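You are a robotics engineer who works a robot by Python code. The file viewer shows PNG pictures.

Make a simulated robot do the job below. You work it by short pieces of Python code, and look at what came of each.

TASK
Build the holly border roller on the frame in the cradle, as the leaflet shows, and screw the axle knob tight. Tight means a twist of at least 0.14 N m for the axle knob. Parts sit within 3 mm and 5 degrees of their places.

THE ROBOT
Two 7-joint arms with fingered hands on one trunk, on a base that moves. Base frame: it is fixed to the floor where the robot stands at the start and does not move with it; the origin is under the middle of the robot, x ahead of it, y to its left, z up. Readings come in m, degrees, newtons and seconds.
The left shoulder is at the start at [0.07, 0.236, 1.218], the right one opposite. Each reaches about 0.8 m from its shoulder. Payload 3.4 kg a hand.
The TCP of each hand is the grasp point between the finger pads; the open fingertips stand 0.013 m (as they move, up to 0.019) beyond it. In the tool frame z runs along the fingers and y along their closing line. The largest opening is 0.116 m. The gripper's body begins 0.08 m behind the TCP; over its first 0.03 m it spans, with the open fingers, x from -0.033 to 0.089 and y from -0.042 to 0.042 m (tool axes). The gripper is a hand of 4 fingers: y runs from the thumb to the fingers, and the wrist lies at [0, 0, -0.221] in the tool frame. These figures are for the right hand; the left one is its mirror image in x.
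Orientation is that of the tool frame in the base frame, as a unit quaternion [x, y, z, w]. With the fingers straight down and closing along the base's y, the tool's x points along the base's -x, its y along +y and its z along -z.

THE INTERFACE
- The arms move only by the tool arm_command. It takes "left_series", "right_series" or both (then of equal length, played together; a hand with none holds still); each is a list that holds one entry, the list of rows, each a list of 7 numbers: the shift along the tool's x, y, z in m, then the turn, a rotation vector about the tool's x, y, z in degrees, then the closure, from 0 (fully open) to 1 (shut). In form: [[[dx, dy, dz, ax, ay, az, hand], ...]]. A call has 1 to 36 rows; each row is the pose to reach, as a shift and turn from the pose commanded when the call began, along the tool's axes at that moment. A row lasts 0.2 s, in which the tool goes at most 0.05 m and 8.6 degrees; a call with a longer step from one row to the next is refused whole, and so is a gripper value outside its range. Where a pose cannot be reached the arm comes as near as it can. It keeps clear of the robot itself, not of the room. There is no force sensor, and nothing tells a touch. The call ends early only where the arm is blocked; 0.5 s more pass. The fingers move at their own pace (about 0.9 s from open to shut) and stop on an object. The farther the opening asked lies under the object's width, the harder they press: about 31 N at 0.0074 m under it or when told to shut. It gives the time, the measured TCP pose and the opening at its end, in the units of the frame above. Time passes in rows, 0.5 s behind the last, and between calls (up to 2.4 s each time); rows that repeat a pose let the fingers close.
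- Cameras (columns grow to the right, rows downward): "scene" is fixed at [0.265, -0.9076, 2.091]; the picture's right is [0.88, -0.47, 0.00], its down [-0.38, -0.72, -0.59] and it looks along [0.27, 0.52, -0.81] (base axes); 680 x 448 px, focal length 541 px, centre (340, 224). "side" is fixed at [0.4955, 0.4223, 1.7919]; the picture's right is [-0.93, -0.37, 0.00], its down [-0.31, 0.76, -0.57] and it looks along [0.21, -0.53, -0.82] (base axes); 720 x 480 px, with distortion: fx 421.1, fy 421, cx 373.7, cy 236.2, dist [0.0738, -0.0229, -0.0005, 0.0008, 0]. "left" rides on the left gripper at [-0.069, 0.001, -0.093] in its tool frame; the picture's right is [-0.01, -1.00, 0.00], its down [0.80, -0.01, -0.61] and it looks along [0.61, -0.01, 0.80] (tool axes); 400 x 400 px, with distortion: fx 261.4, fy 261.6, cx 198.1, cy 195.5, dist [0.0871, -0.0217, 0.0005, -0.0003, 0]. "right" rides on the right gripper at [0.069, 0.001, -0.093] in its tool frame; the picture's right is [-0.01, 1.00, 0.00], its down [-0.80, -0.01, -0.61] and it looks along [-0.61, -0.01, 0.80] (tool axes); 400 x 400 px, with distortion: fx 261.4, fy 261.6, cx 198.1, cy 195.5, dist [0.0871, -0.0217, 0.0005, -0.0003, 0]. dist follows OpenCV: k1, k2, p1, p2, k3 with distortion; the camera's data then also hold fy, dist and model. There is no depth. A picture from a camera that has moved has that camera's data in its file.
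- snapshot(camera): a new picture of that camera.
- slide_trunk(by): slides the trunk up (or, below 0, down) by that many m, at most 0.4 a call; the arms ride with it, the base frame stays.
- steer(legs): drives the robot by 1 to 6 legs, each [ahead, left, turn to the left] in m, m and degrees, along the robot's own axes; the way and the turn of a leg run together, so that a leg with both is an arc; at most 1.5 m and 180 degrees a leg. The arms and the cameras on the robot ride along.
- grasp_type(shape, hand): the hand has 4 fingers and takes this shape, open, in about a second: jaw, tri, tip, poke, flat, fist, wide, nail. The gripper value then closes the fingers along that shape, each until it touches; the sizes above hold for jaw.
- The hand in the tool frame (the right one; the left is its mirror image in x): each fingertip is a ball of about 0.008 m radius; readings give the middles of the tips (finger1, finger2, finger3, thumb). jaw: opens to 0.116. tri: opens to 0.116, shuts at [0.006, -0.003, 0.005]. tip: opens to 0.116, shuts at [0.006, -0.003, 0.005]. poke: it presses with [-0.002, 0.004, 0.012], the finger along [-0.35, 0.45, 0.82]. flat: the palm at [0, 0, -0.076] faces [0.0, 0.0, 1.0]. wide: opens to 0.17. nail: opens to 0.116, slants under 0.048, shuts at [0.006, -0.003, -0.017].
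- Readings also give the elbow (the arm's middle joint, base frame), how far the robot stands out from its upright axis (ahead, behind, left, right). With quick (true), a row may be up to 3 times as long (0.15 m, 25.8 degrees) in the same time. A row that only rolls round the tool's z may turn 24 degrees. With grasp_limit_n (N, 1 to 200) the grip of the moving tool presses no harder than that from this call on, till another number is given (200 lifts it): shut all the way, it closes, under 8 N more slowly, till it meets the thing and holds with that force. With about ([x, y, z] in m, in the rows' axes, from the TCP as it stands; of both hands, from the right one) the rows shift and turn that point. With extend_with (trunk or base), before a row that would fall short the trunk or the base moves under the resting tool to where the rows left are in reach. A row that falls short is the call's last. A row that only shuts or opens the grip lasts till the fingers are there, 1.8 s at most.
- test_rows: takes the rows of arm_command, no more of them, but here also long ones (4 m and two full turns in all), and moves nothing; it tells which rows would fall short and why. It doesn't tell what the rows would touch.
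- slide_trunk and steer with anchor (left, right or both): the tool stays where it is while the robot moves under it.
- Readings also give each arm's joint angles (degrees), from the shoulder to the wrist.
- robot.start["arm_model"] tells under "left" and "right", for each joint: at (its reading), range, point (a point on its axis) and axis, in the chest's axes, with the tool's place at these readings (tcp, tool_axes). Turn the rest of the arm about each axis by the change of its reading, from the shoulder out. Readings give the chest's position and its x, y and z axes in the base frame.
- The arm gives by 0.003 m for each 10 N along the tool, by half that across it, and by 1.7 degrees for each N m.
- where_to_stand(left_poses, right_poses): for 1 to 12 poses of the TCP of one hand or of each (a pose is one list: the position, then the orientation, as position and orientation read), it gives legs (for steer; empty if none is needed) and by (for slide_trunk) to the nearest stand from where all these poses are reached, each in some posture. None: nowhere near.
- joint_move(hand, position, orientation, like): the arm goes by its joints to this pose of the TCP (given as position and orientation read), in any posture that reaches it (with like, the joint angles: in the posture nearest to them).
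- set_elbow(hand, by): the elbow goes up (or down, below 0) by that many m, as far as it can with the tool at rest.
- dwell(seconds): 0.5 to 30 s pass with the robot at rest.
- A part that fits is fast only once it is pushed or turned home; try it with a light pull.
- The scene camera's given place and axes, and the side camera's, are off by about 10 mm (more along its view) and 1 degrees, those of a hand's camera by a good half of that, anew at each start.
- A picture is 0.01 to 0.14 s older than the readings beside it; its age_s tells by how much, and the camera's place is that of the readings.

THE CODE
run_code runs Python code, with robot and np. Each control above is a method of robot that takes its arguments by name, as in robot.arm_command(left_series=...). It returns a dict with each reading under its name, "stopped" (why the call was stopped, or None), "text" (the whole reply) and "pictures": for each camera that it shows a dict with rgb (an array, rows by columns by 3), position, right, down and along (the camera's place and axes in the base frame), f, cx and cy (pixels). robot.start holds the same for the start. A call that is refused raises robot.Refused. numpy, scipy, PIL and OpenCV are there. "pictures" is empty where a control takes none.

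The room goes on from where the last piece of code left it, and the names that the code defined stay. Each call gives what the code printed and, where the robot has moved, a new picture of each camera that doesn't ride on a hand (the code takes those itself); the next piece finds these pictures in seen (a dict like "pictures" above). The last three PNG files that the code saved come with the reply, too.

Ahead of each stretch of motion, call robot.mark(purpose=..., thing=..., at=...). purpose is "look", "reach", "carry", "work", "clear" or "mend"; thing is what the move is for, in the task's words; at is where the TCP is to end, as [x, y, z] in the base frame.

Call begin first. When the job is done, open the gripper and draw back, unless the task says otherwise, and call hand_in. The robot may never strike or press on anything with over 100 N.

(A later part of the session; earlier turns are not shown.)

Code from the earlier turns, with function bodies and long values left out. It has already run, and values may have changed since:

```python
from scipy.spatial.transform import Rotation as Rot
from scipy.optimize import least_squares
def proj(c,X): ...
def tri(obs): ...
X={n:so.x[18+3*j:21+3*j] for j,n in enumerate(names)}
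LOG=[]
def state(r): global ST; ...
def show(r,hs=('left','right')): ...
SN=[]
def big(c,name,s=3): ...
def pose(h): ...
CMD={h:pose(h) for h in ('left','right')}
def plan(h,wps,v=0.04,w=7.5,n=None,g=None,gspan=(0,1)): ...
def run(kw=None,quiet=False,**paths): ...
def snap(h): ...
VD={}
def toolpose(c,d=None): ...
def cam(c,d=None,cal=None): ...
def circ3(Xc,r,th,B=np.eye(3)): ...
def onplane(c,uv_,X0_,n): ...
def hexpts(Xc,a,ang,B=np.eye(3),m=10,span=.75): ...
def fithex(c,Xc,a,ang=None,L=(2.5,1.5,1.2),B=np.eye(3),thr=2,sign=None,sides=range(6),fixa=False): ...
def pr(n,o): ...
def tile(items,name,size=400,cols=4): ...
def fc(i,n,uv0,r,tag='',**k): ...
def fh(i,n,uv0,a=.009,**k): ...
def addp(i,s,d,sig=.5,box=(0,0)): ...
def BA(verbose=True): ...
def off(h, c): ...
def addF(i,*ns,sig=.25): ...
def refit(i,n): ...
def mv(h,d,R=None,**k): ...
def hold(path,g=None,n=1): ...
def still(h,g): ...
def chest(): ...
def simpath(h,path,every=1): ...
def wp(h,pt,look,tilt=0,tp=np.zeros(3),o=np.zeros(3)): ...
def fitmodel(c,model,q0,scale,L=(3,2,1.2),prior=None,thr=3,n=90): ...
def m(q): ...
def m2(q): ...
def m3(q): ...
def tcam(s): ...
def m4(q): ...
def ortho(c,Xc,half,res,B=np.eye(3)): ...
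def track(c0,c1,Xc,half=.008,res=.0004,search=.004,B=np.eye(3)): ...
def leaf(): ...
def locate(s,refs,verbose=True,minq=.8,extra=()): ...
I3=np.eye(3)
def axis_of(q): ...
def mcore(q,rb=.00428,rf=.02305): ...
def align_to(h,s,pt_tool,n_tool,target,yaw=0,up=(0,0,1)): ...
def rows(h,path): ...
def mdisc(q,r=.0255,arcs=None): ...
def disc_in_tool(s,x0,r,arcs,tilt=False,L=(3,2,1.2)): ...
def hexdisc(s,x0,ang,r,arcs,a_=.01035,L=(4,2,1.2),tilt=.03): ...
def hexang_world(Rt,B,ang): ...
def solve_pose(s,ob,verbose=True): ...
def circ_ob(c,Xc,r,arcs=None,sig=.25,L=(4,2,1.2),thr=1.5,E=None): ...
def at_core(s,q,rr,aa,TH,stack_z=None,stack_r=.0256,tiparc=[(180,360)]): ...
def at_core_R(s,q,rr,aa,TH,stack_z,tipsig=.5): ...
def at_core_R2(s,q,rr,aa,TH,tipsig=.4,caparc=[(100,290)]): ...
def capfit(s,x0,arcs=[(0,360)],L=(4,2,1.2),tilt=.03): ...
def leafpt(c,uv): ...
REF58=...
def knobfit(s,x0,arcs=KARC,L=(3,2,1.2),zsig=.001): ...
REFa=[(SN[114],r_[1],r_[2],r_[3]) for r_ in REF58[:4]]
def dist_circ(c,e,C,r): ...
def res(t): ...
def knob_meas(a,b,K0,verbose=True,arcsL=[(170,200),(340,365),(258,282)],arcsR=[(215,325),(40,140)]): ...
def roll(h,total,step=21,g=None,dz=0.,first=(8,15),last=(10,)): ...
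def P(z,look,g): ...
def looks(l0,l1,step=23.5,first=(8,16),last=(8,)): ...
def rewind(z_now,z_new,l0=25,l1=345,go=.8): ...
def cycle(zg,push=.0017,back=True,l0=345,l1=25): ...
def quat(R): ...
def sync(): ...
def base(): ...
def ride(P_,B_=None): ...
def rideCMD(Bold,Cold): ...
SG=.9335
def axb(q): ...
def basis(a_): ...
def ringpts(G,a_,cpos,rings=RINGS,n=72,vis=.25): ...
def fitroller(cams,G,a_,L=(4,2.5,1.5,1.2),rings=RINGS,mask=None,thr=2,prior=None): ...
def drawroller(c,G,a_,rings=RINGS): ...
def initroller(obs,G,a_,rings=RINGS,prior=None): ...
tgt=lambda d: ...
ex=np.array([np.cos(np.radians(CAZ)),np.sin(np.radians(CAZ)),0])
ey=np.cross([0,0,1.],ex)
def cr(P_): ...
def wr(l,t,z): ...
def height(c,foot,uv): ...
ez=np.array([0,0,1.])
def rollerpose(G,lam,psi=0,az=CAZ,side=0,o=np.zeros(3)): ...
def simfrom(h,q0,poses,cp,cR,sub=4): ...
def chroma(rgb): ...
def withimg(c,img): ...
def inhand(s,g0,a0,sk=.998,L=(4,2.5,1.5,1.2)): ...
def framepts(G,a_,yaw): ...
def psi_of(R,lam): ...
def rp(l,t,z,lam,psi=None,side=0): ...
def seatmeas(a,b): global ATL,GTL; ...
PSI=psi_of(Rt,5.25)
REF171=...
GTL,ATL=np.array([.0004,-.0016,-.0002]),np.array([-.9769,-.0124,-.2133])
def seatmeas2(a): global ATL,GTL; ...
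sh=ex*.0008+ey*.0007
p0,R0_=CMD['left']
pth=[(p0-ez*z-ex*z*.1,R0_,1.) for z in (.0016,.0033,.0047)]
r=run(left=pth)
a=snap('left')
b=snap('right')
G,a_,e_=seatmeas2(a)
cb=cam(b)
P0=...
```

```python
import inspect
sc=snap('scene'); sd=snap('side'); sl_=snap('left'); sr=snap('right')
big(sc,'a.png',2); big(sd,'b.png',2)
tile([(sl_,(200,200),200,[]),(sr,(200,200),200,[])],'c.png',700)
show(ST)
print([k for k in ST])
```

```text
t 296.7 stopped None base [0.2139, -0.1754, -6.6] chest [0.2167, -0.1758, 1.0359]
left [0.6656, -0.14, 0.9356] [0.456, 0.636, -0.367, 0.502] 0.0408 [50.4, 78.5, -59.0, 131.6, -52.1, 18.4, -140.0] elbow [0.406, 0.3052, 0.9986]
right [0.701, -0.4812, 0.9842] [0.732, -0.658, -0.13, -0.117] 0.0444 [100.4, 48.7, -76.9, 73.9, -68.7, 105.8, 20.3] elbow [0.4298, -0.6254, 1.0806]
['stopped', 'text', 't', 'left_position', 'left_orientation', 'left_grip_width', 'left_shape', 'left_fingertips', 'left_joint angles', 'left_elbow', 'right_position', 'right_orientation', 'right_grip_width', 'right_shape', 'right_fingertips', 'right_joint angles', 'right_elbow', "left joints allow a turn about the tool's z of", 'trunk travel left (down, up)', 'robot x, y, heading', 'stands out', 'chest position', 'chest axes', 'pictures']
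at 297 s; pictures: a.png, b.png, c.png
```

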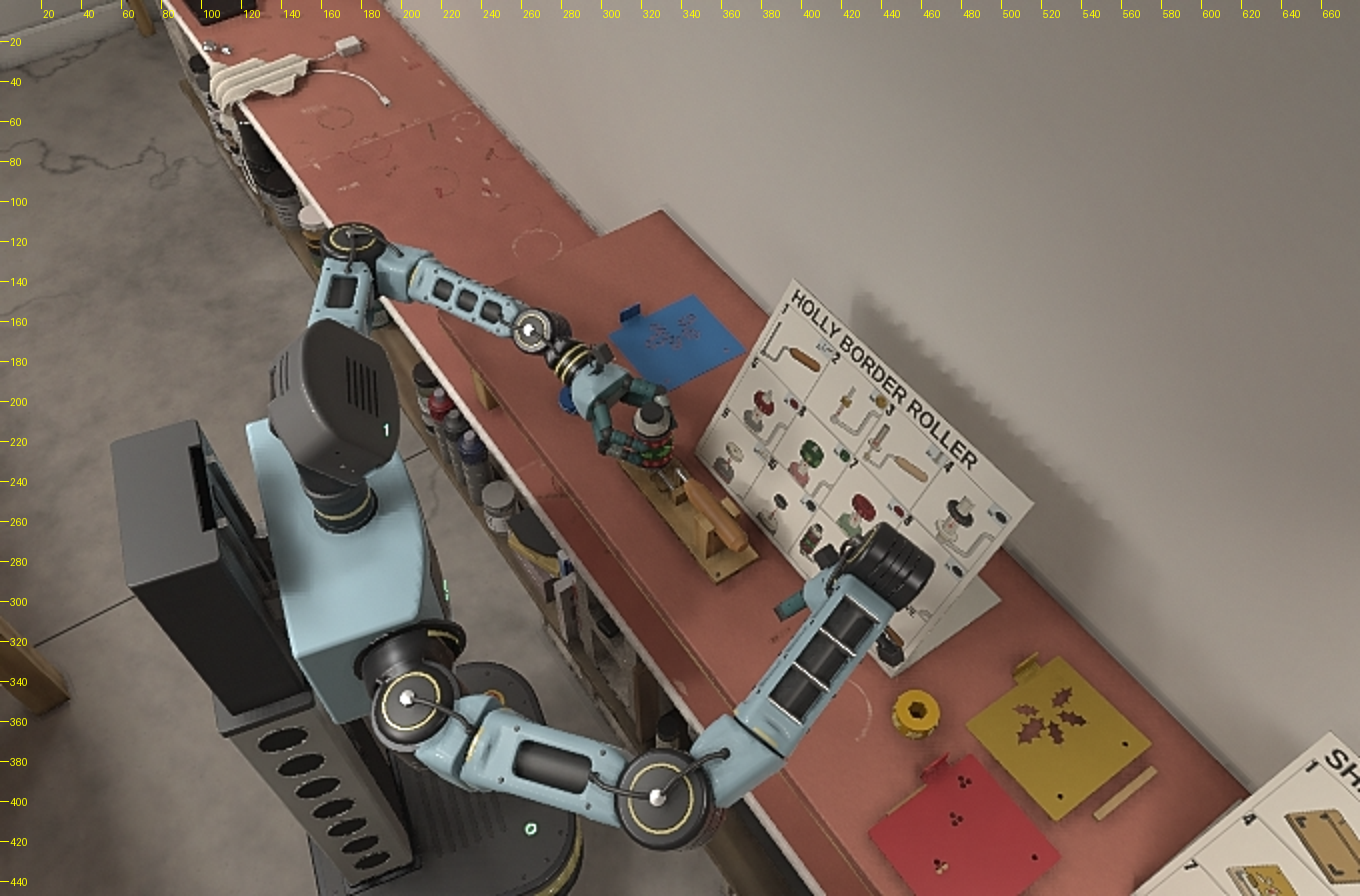

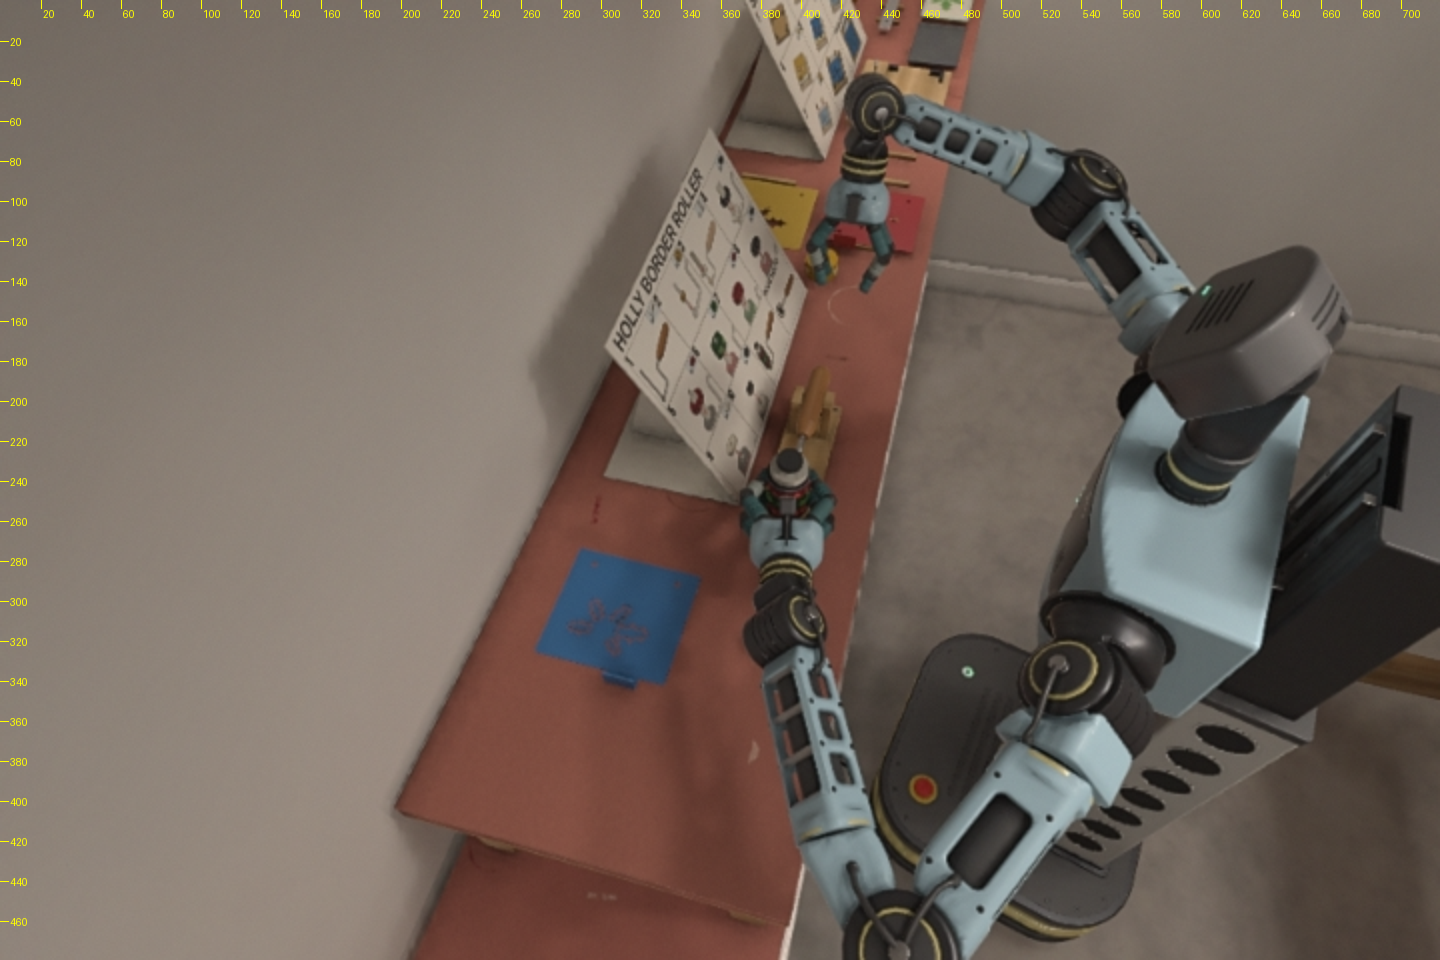

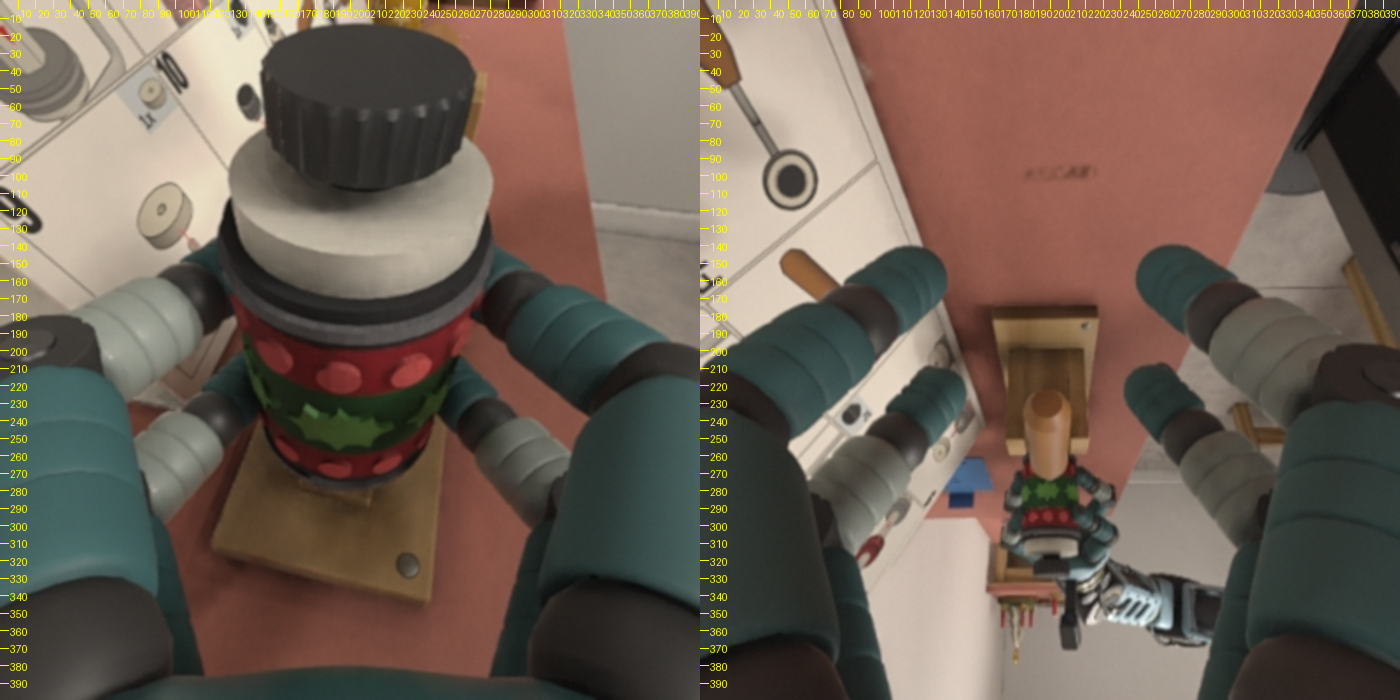

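```python
am=robot.start['arm_model']['right']
print({k:(v if k!='joints' else None) for k,v in am.items()} if isinstance(am,dict) else am)
try:
    for j in am['joints']: print(j)
except Exception as e: print(e)
cp,cR=chest()
AX=X['tip'][:2]
for lk in (135,120,107,95,80):
    pth=plan('right',[wp('right',wr(.17,0,1.045),(96+lk)/2,-8),wp('right',np.r_[AX,1.035],lk,0),wp('right',np.r_[AX,.998],lk,0)],g=.72)
    print('look',lk,len(pth)); simpath('right',pth,every=4)
    print(robot.test_rows(right_series=[rows('right',pth)])['text'][:900])
```

```text
{'at': [-8.08, 146.51, 37.03, 109.55, -31.48, 85.74, 131.28], 'range': [[-66.0, 170.0], [-23.0, 147.0], [-147.0, 147.0], [2.0, 144.0], [-164.0, 164.0], [-115.0, 115.0], [-172.0, 172.0]], 'point': [[0.067, -0.1689, 0.0003], [0.067, -0.2358, 0.0003], [0.0764, -0.281, 0.0681], [0.1224, -0.3722, 0.2325], [0.2064, -0.3184, 0.2501], [0.3611, -0.1826, 0.2356], [0.3614, -0.1825, 0.1806]], 'axis': [[0.0, -1.0, 0.0003], [-0.9904, 0.0, 0.1381], [0.1152, -0.5515, 0.8262], [-0.5357, 0.6659, 0.5192], [0.7498, 0.6579, -0.0703], [-0.6597, 0.7515, -0.002], [0.0044, 0.0012, -1.0]], 'slides': [False, False, False, False, False, False, False], 'tcp': [0.3621, -0.1824, 0.0142], 'tool_axes': [[-1.0, 0.0, -0.0044], [0.0, 1.0, 0.0012], [0.0044, 0.0012, -1.0]]}
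'joints'
look 135 12
0 [102.  46. -77.  74. -69. 107.  21.] 0.0 elbow [ 0.439 -0.618  1.084] wrist [ 0.708 -0.539  1.204]
4 [109.  26. -76.  73. -70. 112.  26.] 0.0 elbow [ 0.487 -0.539  1.125] wrist [ 0.699 -0.367  1.262]
8 [113.  -3. -78.  58. -72. 109.  22.] 0.0 elbow [ 0.507 -0.405  1.149] wrist [ 0.673 -0.175  1.262]
11 [111.  -6. -82.  61. -74. 104.  19.] 0.0 elbow [ 0.512 -0.39   1.136] wrist [ 0.664 -0.14   1.219]
every row is in reach
right fingertips at the last pose, as now bent (base frame): [[0.657, -0.172, 0.993], [0.63, -0.145, 0.992], [0.673, -0.103, 0.993], [0.7, -0.129, 0.993]]
look 120 12
0 [102.  47. -77.  74. -69. 107.  22.] 0.0 elbow [ 0.438 -0.619  1.084] wrist [ 0.707 -0.539  1.204]
4 [109.  27. -76.  74. -70. 111.  33.] 0.0 elbow [ 0.485 -0.542  1.125] wrist [ 0.695 -0.369  1.262]
8 [113.  -2. -78.  59. -72. 109.  35.] 0.0 elbow [ 0.507 -0.407  1.149] wrist [ 0.671 -0.176  1.262]
11 [111.  -6. -82.  61. -74. 105.  34.] 0.0 elbow [ 0.512 -0.39   1.136] wrist [ 0.664 -0.139  1.219]
every row is in reach
right fingertips at the last pose, as now bent (base frame): [[0.649, -0.169, 0.993], [0.629, -0.136, 0.992], [0.681, -0.106, 0.993], [0.701, -0.138, 0.993]]
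look 107 12
0 [102.  47. -77.  74. -69. 107.  22.] 0.0 elbow [ 0.438 -0.619  1.084] wrist [ 0.707 -0.539  1.204]
4 [109.  27. -76.  75. -70. 110.  39.] 0.0 elbow [ 0.484 -0.545  1.124] wrist [ 0.692 -0.369  1.262]
8 [113.  -2. -78.  60. -72. 108.  46.] 0.0 elbow [ 0.507 -0.408  1.149] wrist [ 0.67  -0.176  1.262]
11 [111.  -6. -82.  61. -74. 105.  47.] 0.0 elbow [ 0.512 -0.39   1.136] wrist [ 0.664 -0.139  1.219]
every row is in reach
right fingertips at the last pose, as now bent (base frame): [[0.642, -0.164, 0.993], [0.631, -0.128, 0.992], [0.688, -0.11, 0.993], [0.7, -0.146, 0.992]]
look 95 12
0 [102.  47. -77.  74. -69. 107.  23.] 0.0 elbow [ 0.437 -0.619  1.084] wrist [ 0.706 -0.539  1.204]
4 [109.  28. -76.  76. -71. 109.  44.] 0.0 elbow [ 0.483 -0.547  1.124] wrist [ 0.689 -0.37   1.262]
8 [113.  -2. -78.  60. -72. 108.  56.] 0.0 elbow [ 0.507 -0.409  1.15 ] wrist [ 0.668 -0.176  1.262]
11 [111.  -6. -82.  61. -74. 105.  59.] 0.0 elbow [ 0.512 -0.39   1.136] wrist [ 0.664 -0.139  1.219]
every row is in reach
right fingertips at the last pose, as now bent (base frame): [[0.637, -0.159, 0.993], [0.633, -0.121, 0.992], [0.693, -0.116, 0.993], [0.698, -0.153, 0.992]]
look 80 12
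0 [102.  47. -77.  75. -69. 106.  24.] 0.0 elbow [ 0.437 -0.62   1.084] wrist [ 0.705 -0.539  1.204]
4 [109.  29. -76.  77. -71. 109.  51.] 0.0 elbow [ 0.481 -0.55   1.124] wrist [ 0.685 -0.37   1.262]
8 [113.  -1. -78.  61. -73. 108.  69.] 0.0 elbow [ 0.507 -0.411  1.15 ] wrist [ 0.667 -0.176  1.262]
11 [111.  -6. -82.  61. -74. 105.  74.] 0.0 elbow [ 0.512 -0.39   1.135] wrist [ 0.664 -0.139  1.219]
every row is in reach
right fingertips at the last pose, as now bent (base frame): [[0.632, -0.151, 0.993], [0.639, -0.113, 0.992], [0.698, -0.124, 0.993], [0.692, -0.161, 0.992]]
at 297 s; pictures: scene, side
```

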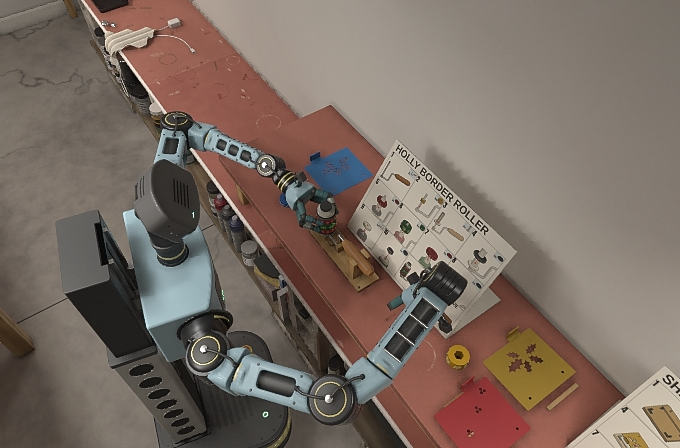

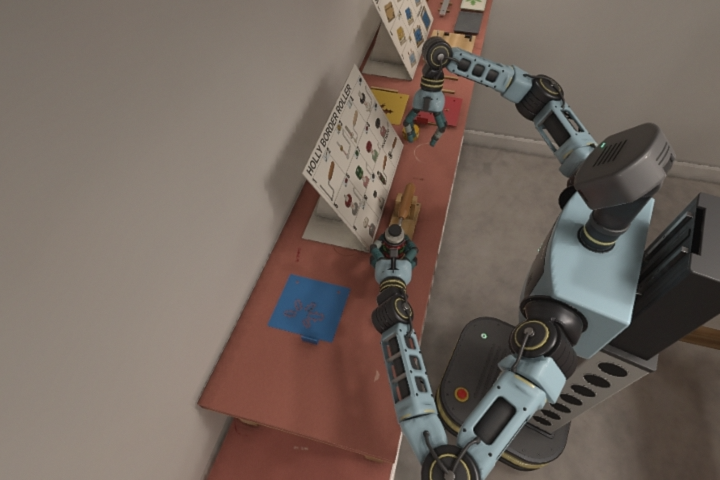

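```python
L0=snap('left')
robot.mark(purpose='reach',thing='axle knob',at=[float(AX[0]),float(AX[1]),0.998])
oR=np.array([0,.002,-.0005])
pth=plan('right',[wp('right',wr(.17,0,1.04),108,-10,o=oR),wp('right',wr(.03,0,1.036),118,-1,o=oR),wp('right',np.r_[AX,1.021],120,0,o=oR)],g=.75,v=.035)
simpath('right',pth,every=2)
print([p[0].round(3).tolist() for p in pth])
r=run(right=pth)
show(r,['left'])
a=snap('left'); b=snap('right')
tile([(a,(200,200),200,[]),(b,(200,200),200,[])],'c.png',700)
```

```text
0 [101.  47. -77.  74. -69. 107.  22.] 0.0 elbow [ 0.438 -0.619  1.084] wrist [ 0.707 -0.541  1.202]
2 [105.  39. -76.  76. -69. 109.  27.] 0.0 elbow [ 0.459 -0.592  1.101] wrist [ 0.704 -0.467  1.234]
4 [107.  30. -75.  75. -69. 110.  32.] 0.0 elbow [ 0.481 -0.555  1.118] wrist [ 0.698 -0.391  1.254]
6 [109.  20. -76.  73. -70. 109.  34.] 0.0 elbow [ 0.498 -0.511  1.13 ] wrist [ 0.69  -0.313  1.26 ]
8 [111.   8. -78.  67. -72. 109.  35.] 0.0 elbow [ 0.508 -0.455  1.142] wrist [ 0.679 -0.232  1.26 ]
10 [113.  -5. -80.  59. -73. 108.  33.] 0.0 elbow [ 0.507 -0.395  1.148] wrist [ 0.667 -0.157  1.252]
11 [113.  -7. -80.  57. -74. 107.  32.] 0.0 elbow [ 0.507 -0.384  1.145] wrist [ 0.664 -0.141  1.243]
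[[0.699, -0.469, 0.993], [0.696, -0.439, 1.008], [0.693, -0.408, 1.02], [0.69, -0.377, 1.031], [0.687, -0.346, 1.038], [0.683, -0.315, 1.04], [0.68, -0.283, 1.04], [0.676, -0.25, 1.04], [0.673, -0.217, 1.039], [0.669, -0.185, 1.037], [0.666, -0.156, 1.031], [0.665, -0.141, 1.021]]
right rows 12 err mm [1.2 6.5 0.1] deg [ 0.14 -0.21  0.1 ]
t 300.6 stopped None base [0.2139, -0.1753, -6.5] chest [0.215, -0.1757, 1.0338]
right [0.6657, -0.1349, 1.0216] [0.866, -0.499, 0.001, -0.002] 0.0298 [117.6, -7.9, -87.0, 56.2, -66.5, 103.6, 31.1] elbow [0.4994, -0.381, 1.1592]
t 300.6 stopped None base [0.2139, -0.1753, -6.5] chest [0.215, -0.1757, 1.0338]
left [0.665, -0.1445, 0.9365] [0.454, 0.634, -0.368, 0.507] 0.0148 [54.6, 78.4, -63.1, 131.7, -50.5, 17.3, -141.3] elbow [0.4117, 0.3037, 0.9997]
at 301 s; pictures: scene, side, c.png
```

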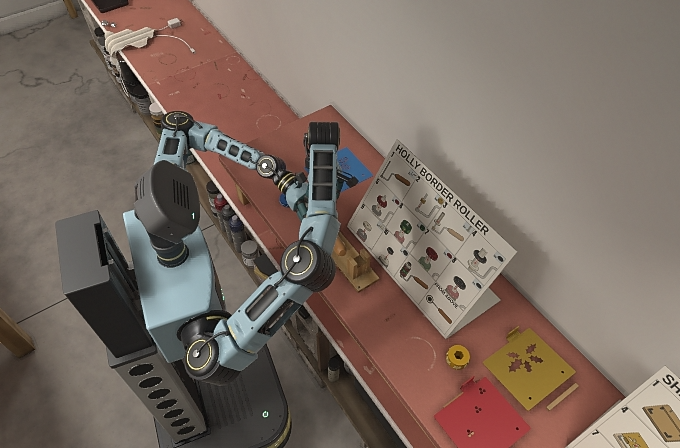

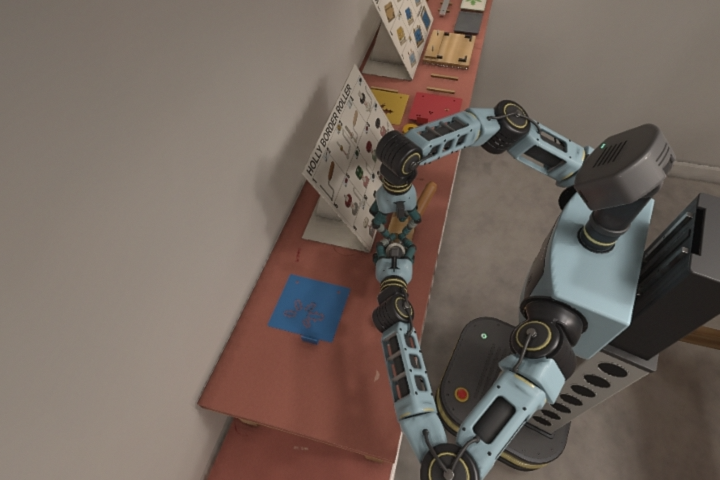

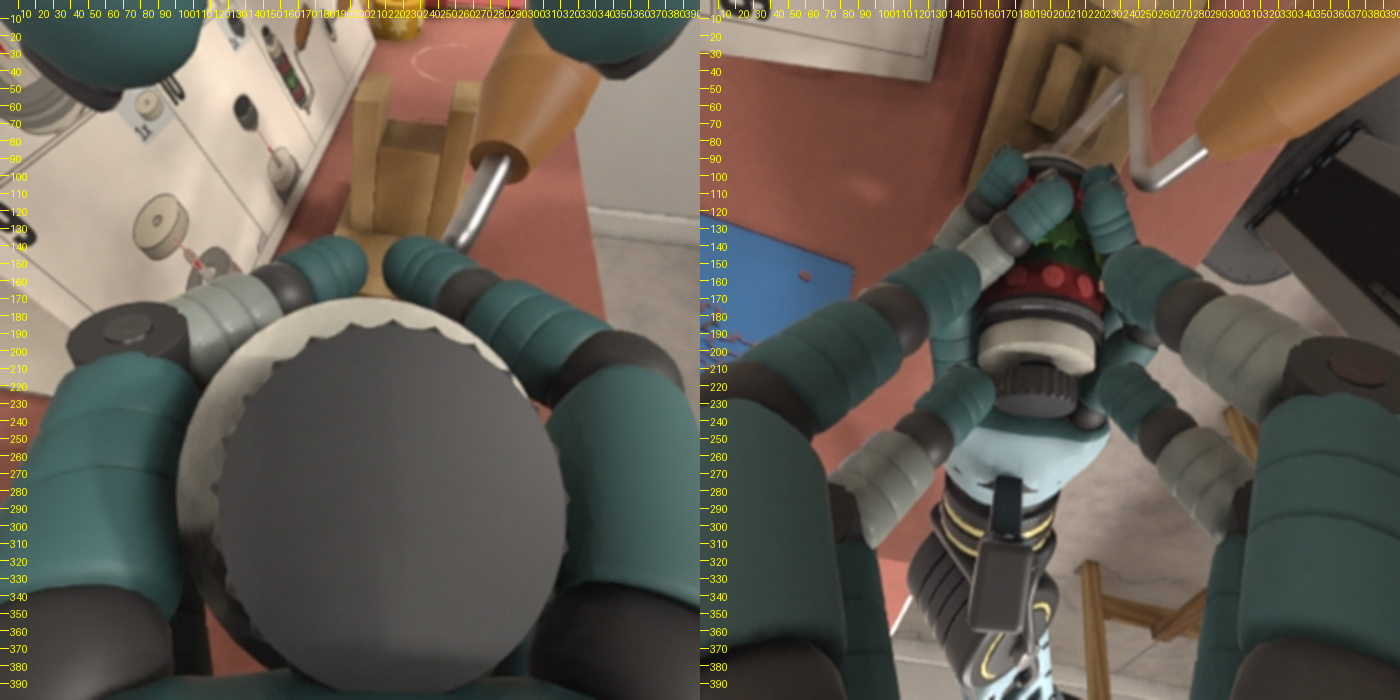

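```python
big(a,'a.png',3); big(b,'b.png',3)
print(ST['left_fingertips'], ST['right_fingertips'])
print(LOG[-2]['left_fingertips'])
pL,RL=pose('left')
for t_ in (ST['left_fingertips'].values() if isinstance(ST['left_fingertips'],dict) else ST['left_fingertips']):
    print((RL.T@(np.array(t_)-pL)*1e3).round(1), cr(np.array(t_)))
print(GTL,ATL,SG,PSI)
```

```text
[[-0.0189, 0.0042, 0.0027], [0.0193, 0.0196, 0.0058], [0.0195, -0.017, 0.0068], [-0.018, -0.0155, 0.0027]] [[0.0195, 0.022, 0.0037], [-0.0191, 0.0229, 0.0054], [-0.019, -0.0219, 0.0051], [0.0191, -0.0217, 0.0043]]
[[-0.0188, 0.0252, 0.0039], [0.0193, 0.0269, 0.0046], [0.0194, -0.0278, 0.0042], [-0.0182, -0.0271, 0.0042]]
[ 992.7 -595.5 -147.6] [[-217.  -663.7    2.7]]
[ 989.9 -554.4 -150.7] [[-228.2 -624.1    5.8]]
[ 981.5 -565.9 -117. ] [[-191.8 -627.9    6.8]]
[ 988.6 -600.9 -129. ] [[-197.4 -665.     2.7]]
[ 0.0007 -0.0015 -0.0003] [-0.9742 -0.0035 -0.2255] 0.9335 12.119968283108397
at 301 s; pictures: a.png, b.png
```

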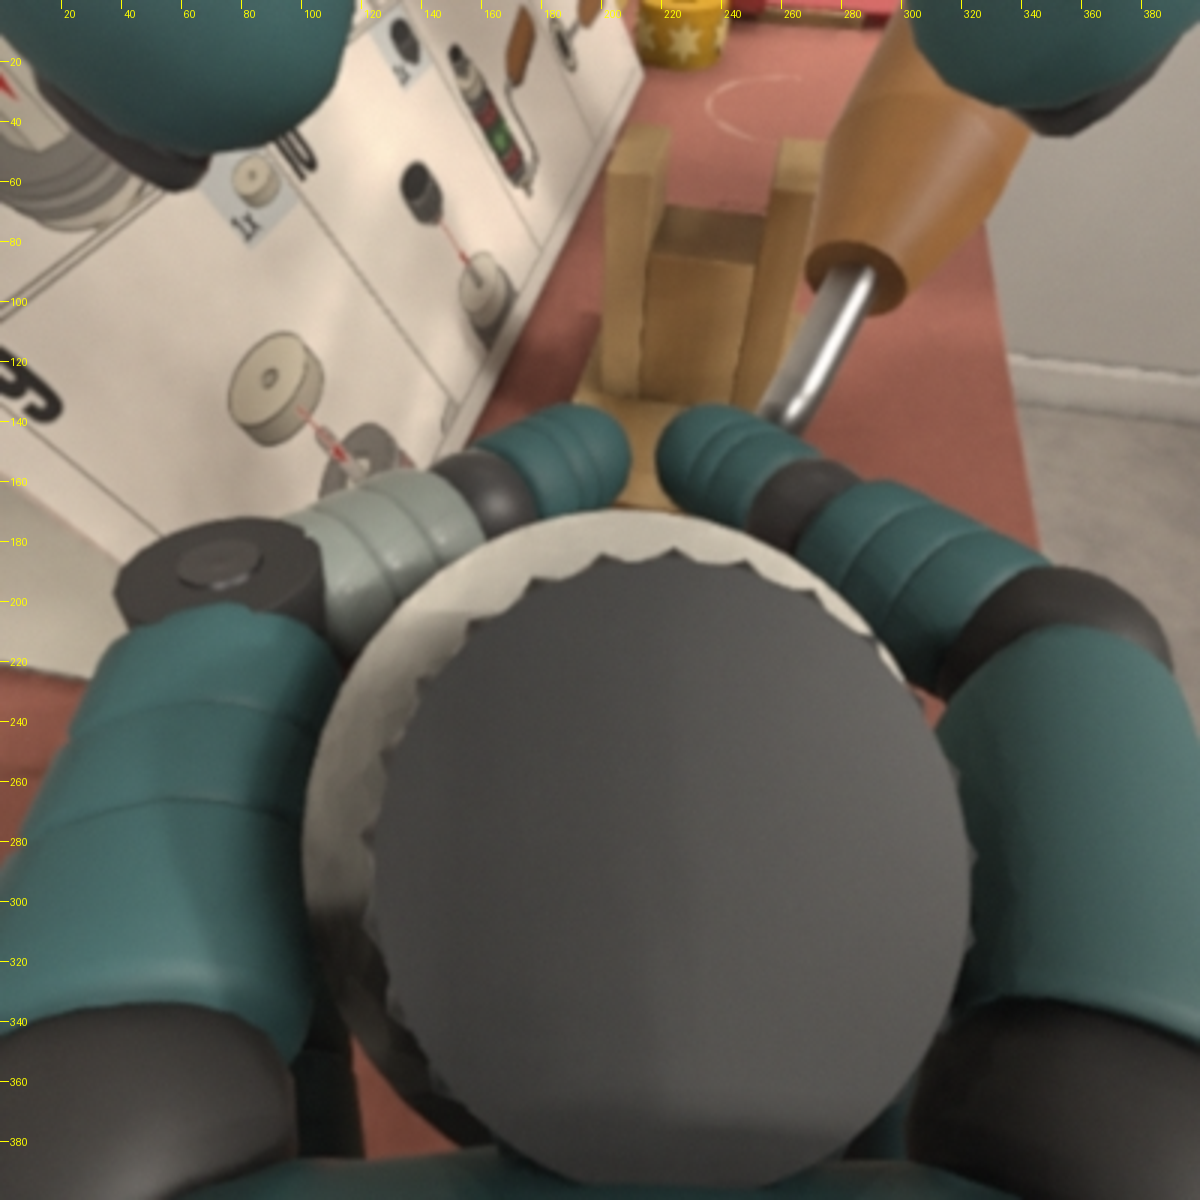

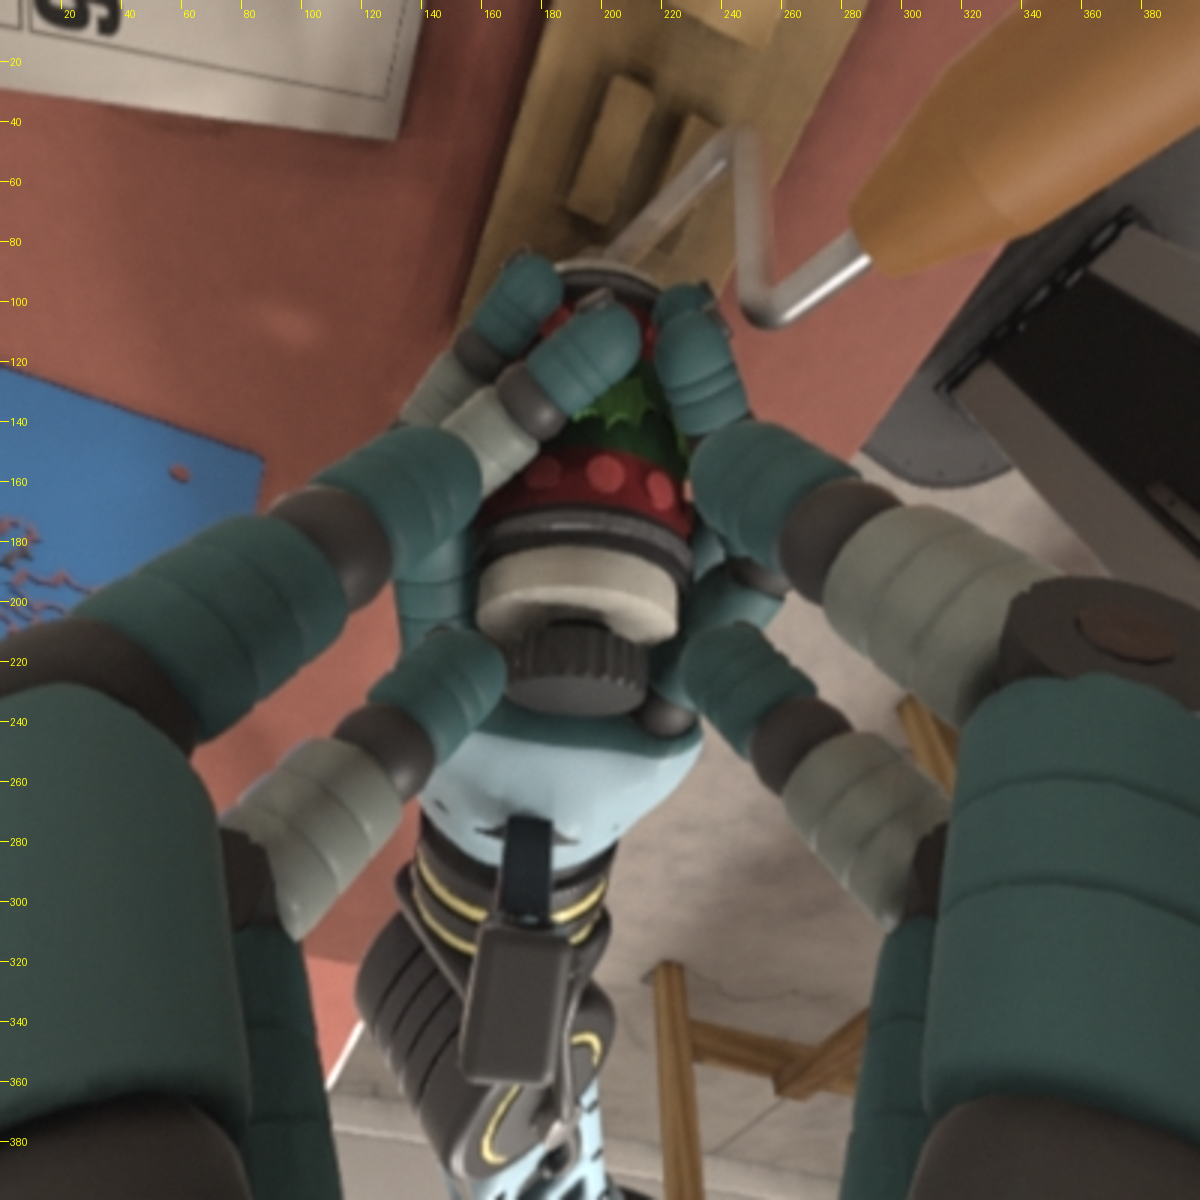

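```python
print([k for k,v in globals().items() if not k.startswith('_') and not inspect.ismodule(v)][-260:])
print({k:cr(v).tolist() for k,v in X.items()})
print(len(SN) if hasattr(SN,'__len__') else SN, type(SN))
```

```text
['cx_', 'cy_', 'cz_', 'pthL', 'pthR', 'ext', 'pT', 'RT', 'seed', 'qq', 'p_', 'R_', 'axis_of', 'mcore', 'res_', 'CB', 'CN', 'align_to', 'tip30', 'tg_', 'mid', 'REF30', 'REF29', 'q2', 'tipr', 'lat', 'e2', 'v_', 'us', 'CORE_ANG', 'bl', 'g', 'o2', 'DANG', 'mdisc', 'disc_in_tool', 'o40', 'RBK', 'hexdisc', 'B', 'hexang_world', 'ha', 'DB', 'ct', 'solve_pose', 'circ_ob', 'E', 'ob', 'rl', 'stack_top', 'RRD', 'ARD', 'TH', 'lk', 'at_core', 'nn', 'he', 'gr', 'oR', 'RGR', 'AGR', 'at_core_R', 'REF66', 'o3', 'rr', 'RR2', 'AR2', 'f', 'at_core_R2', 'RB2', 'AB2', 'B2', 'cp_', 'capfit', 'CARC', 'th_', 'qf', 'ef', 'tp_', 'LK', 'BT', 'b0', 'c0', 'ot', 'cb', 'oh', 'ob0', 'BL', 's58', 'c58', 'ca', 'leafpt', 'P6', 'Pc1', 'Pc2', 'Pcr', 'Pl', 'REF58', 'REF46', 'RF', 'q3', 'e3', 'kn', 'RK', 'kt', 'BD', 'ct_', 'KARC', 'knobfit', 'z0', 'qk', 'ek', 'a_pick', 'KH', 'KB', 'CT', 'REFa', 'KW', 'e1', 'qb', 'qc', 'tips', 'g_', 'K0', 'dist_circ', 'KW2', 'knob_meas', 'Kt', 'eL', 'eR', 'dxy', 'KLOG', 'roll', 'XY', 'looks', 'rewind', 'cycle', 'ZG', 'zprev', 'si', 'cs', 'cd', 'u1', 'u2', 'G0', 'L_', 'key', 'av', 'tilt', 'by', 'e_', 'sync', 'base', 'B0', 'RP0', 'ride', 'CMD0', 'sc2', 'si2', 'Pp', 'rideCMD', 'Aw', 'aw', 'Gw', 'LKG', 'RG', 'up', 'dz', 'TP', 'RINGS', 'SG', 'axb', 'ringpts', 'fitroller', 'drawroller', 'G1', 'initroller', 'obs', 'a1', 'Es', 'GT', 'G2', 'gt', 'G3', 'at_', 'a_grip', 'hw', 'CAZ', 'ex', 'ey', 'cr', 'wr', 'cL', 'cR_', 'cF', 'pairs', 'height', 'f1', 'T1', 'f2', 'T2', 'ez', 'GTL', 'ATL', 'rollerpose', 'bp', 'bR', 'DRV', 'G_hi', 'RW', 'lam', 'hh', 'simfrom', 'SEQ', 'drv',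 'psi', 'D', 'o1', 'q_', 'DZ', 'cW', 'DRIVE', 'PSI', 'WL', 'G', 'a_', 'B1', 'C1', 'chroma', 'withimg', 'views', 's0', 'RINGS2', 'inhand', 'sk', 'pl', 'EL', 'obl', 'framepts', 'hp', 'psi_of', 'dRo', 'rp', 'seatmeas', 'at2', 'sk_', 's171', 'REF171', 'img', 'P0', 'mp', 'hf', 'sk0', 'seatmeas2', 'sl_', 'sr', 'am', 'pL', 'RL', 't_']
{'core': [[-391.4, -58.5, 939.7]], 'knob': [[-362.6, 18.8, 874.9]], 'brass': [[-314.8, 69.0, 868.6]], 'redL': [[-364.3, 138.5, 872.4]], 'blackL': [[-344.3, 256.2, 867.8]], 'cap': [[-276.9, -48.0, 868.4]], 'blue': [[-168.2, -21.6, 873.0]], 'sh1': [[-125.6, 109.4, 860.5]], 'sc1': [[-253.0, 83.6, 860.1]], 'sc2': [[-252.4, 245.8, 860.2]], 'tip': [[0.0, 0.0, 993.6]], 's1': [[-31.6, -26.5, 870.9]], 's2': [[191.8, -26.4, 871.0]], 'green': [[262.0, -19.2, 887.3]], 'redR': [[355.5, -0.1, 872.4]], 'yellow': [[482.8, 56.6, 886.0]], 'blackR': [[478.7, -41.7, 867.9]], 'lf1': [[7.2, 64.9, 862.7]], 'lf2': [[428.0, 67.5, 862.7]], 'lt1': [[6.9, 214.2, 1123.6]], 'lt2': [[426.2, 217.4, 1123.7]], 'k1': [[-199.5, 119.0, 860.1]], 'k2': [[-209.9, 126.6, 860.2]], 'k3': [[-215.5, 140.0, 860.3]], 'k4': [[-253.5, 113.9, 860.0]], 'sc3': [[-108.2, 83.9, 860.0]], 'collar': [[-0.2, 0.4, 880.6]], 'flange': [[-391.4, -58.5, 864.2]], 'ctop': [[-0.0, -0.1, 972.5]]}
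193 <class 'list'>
at 301 s; pictures: none, as the robot has not moved
```

```python
VD[a['id']]=np.zeros(6); VD[b['id']]=np.zeros(6); ca=cam(a); cb=cam(b)
# frame model in seated cradle coordinates (l,t,z)
def fpose(q): return Rot.from_rotvec(q[3:6]).as_matrix(), q[:3]
def fw(q,l,t,z):
    R,d=fpose(q); return wr(0,0,.875)+d+R@(wr(l,t,z)-wr(0,0,.875))
pairs_=[('knob',(220.5,292),(191.5,228)),('hfront',(285,93),(290.5,80))]
for n_,u,v in pairs_:
    Pq=tri([(ca,np.array([u])),(cb,np.array([v]))]); print(n_,cr(Pq),(proj(ca,Pq)-u).round(1),(proj(cb,Pq)-v).round(1))
def res(q):
    return np.r_[(proj(ca,fw(q,0,0,.9985))-(220.5,292)).ravel()/3,(proj(cb,fw(q,0,0,.9985))-(191.5,228)).ravel(),
      (proj(ca,fw(q,q[6],0,.933))-(285,93)).ravel(),(proj(cb,fw(q,q[6],0,.933))-(290.5,80)).ravel(),
      (proj(cb,fw(q,q[7],0,.933))-(253.5,107)).ravel()/2,(proj(cb,fw(q,q[7],0,.874))-(247,44)).ravel()/2,(q[6]-.079)/.002,(q[7]-.055)/.005]
so=least_squares(res,np.r_[0,0,0,-.5*ey,.079,.055],x_scale=[1e-3]*3+[.02]*3+[1e-3]*2); qF=so.x
print(so.fun.round(1),qF[6:]); R_,_=fpose(qF)
print('foot',cr(fw(qF,0,0,.875)),'knob',cr(fw(qF,0,0,.9985)),'handle',cr(fw(qF,.079,0,.933)),cr(fw(qF,.205,0,.933)),'corner',cr(fw(qF,qF[7],0,.874)))
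print('axle dir',np.c_[ex,ey,ez].T@R_@ez,'handle dir',np.c_[ex,ey,ez].T@R_@ex)
def model_pts(q):
    o=[fw(q,l,0,.874) for l in np.linspace(0,q[7],12)]+[fw(q,q[7],0,z) for z in np.linspace(.874,.933,12)]+[fw(q,l,0,.933) for l in np.linspace(q[7],.205,30)]
    for z,r_ in ((.9985,.0152),(.9813,.0232),(.9478,.0256),(.9207,.0256)): o+=[fw(q,r_*np.cos(t),r_*np.sin(t),z) for t in np.linspace(0,6.28,40)]
    for l,r_ in ((q[6],.009),(.1,.013),(.2,.013)): o+=[fw(q,l,r_*np.cos(t),.933+r_*np.sin(t)) for t in np.linspace(0,6.28,24)]
    return np.array(o)
MP=model_pts(qF); cs_=cam(snap('side')); cc_=cam(snap('scene'))
tile([(ca,(200,200),200,proj(ca,MP)),(cb,(200,200),200,proj(cb,MP)),(cs_,(410,225),60,proj(cs_,MP)),(cc_,(335,230),60,proj(cc_,MP))],'c.png',700,cols=2)
```

```text
knob [[-55.  -16.6 984. ]] [[-0.7  0. ]] [[0.2 0. ]]
hfront [[ 47.6 -30.  965.5]] [[-0.6  0.1]] [[0.4 0.2]]
[ 0.  -0.4  0.2  0.7 -0.5  0.6  0.5  0.1 -2.1  1.8  2.  -2.   1.7 -0.4] [0.0824 0.0529]
foot [[  5.7  -1.9 878. ]] knob [[-55.  -16.7 984.6]] handle [[ 44.7 -29.2 963.7]] [[ 152.3  -61.8 1020.5]] corner [[ 51.3 -15.4 901. ]]
axle dir [-0.4915 -0.1198  0.8626] handle dir [ 0.8544 -0.2583  0.4509]
at 304 s; pictures: c.png
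```

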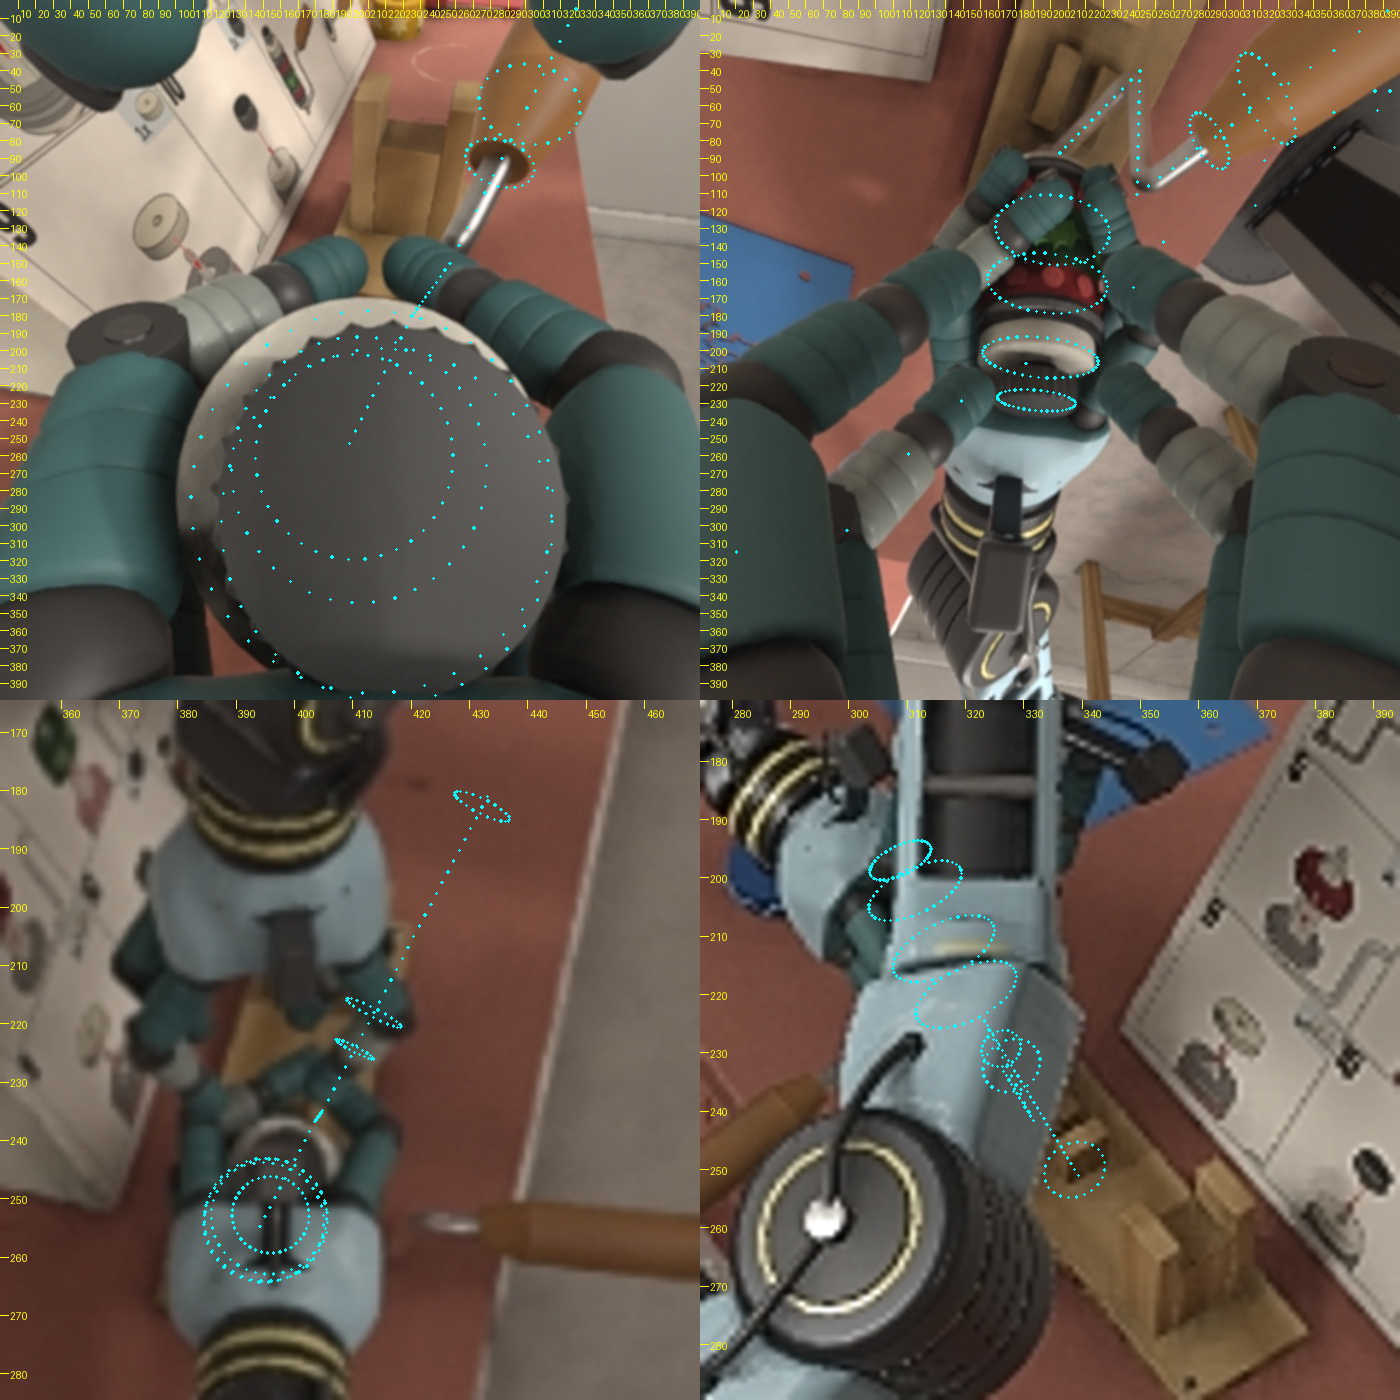

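```python
a=snap('left'); b=snap('right'); sc=snap('scene'); sd=snap('side')
tile([(a,(200,200),200,[]),(b,(200,200),200,[]),(sd,(430,250),100,[]),(sc,(290,230),100,[])],'c.png',700,cols=2)
big(sd,'b.png',2)
print(a['tcp'],b['tcp'], [k for k in a])
```

```text
[ 0.665  -0.1445  0.9365] [ 0.6657 -0.1349  1.0216] ['position', 'right', 'down', 'along', 'f', 'cx', 'cy', 'fy', 'dist', 'model', 'age_s', 'rgb', 'h', 'id', 'tcp', 'q', 'tips', 'shape', 'cmd']
at 307 s; pictures: c.png, b.png
```

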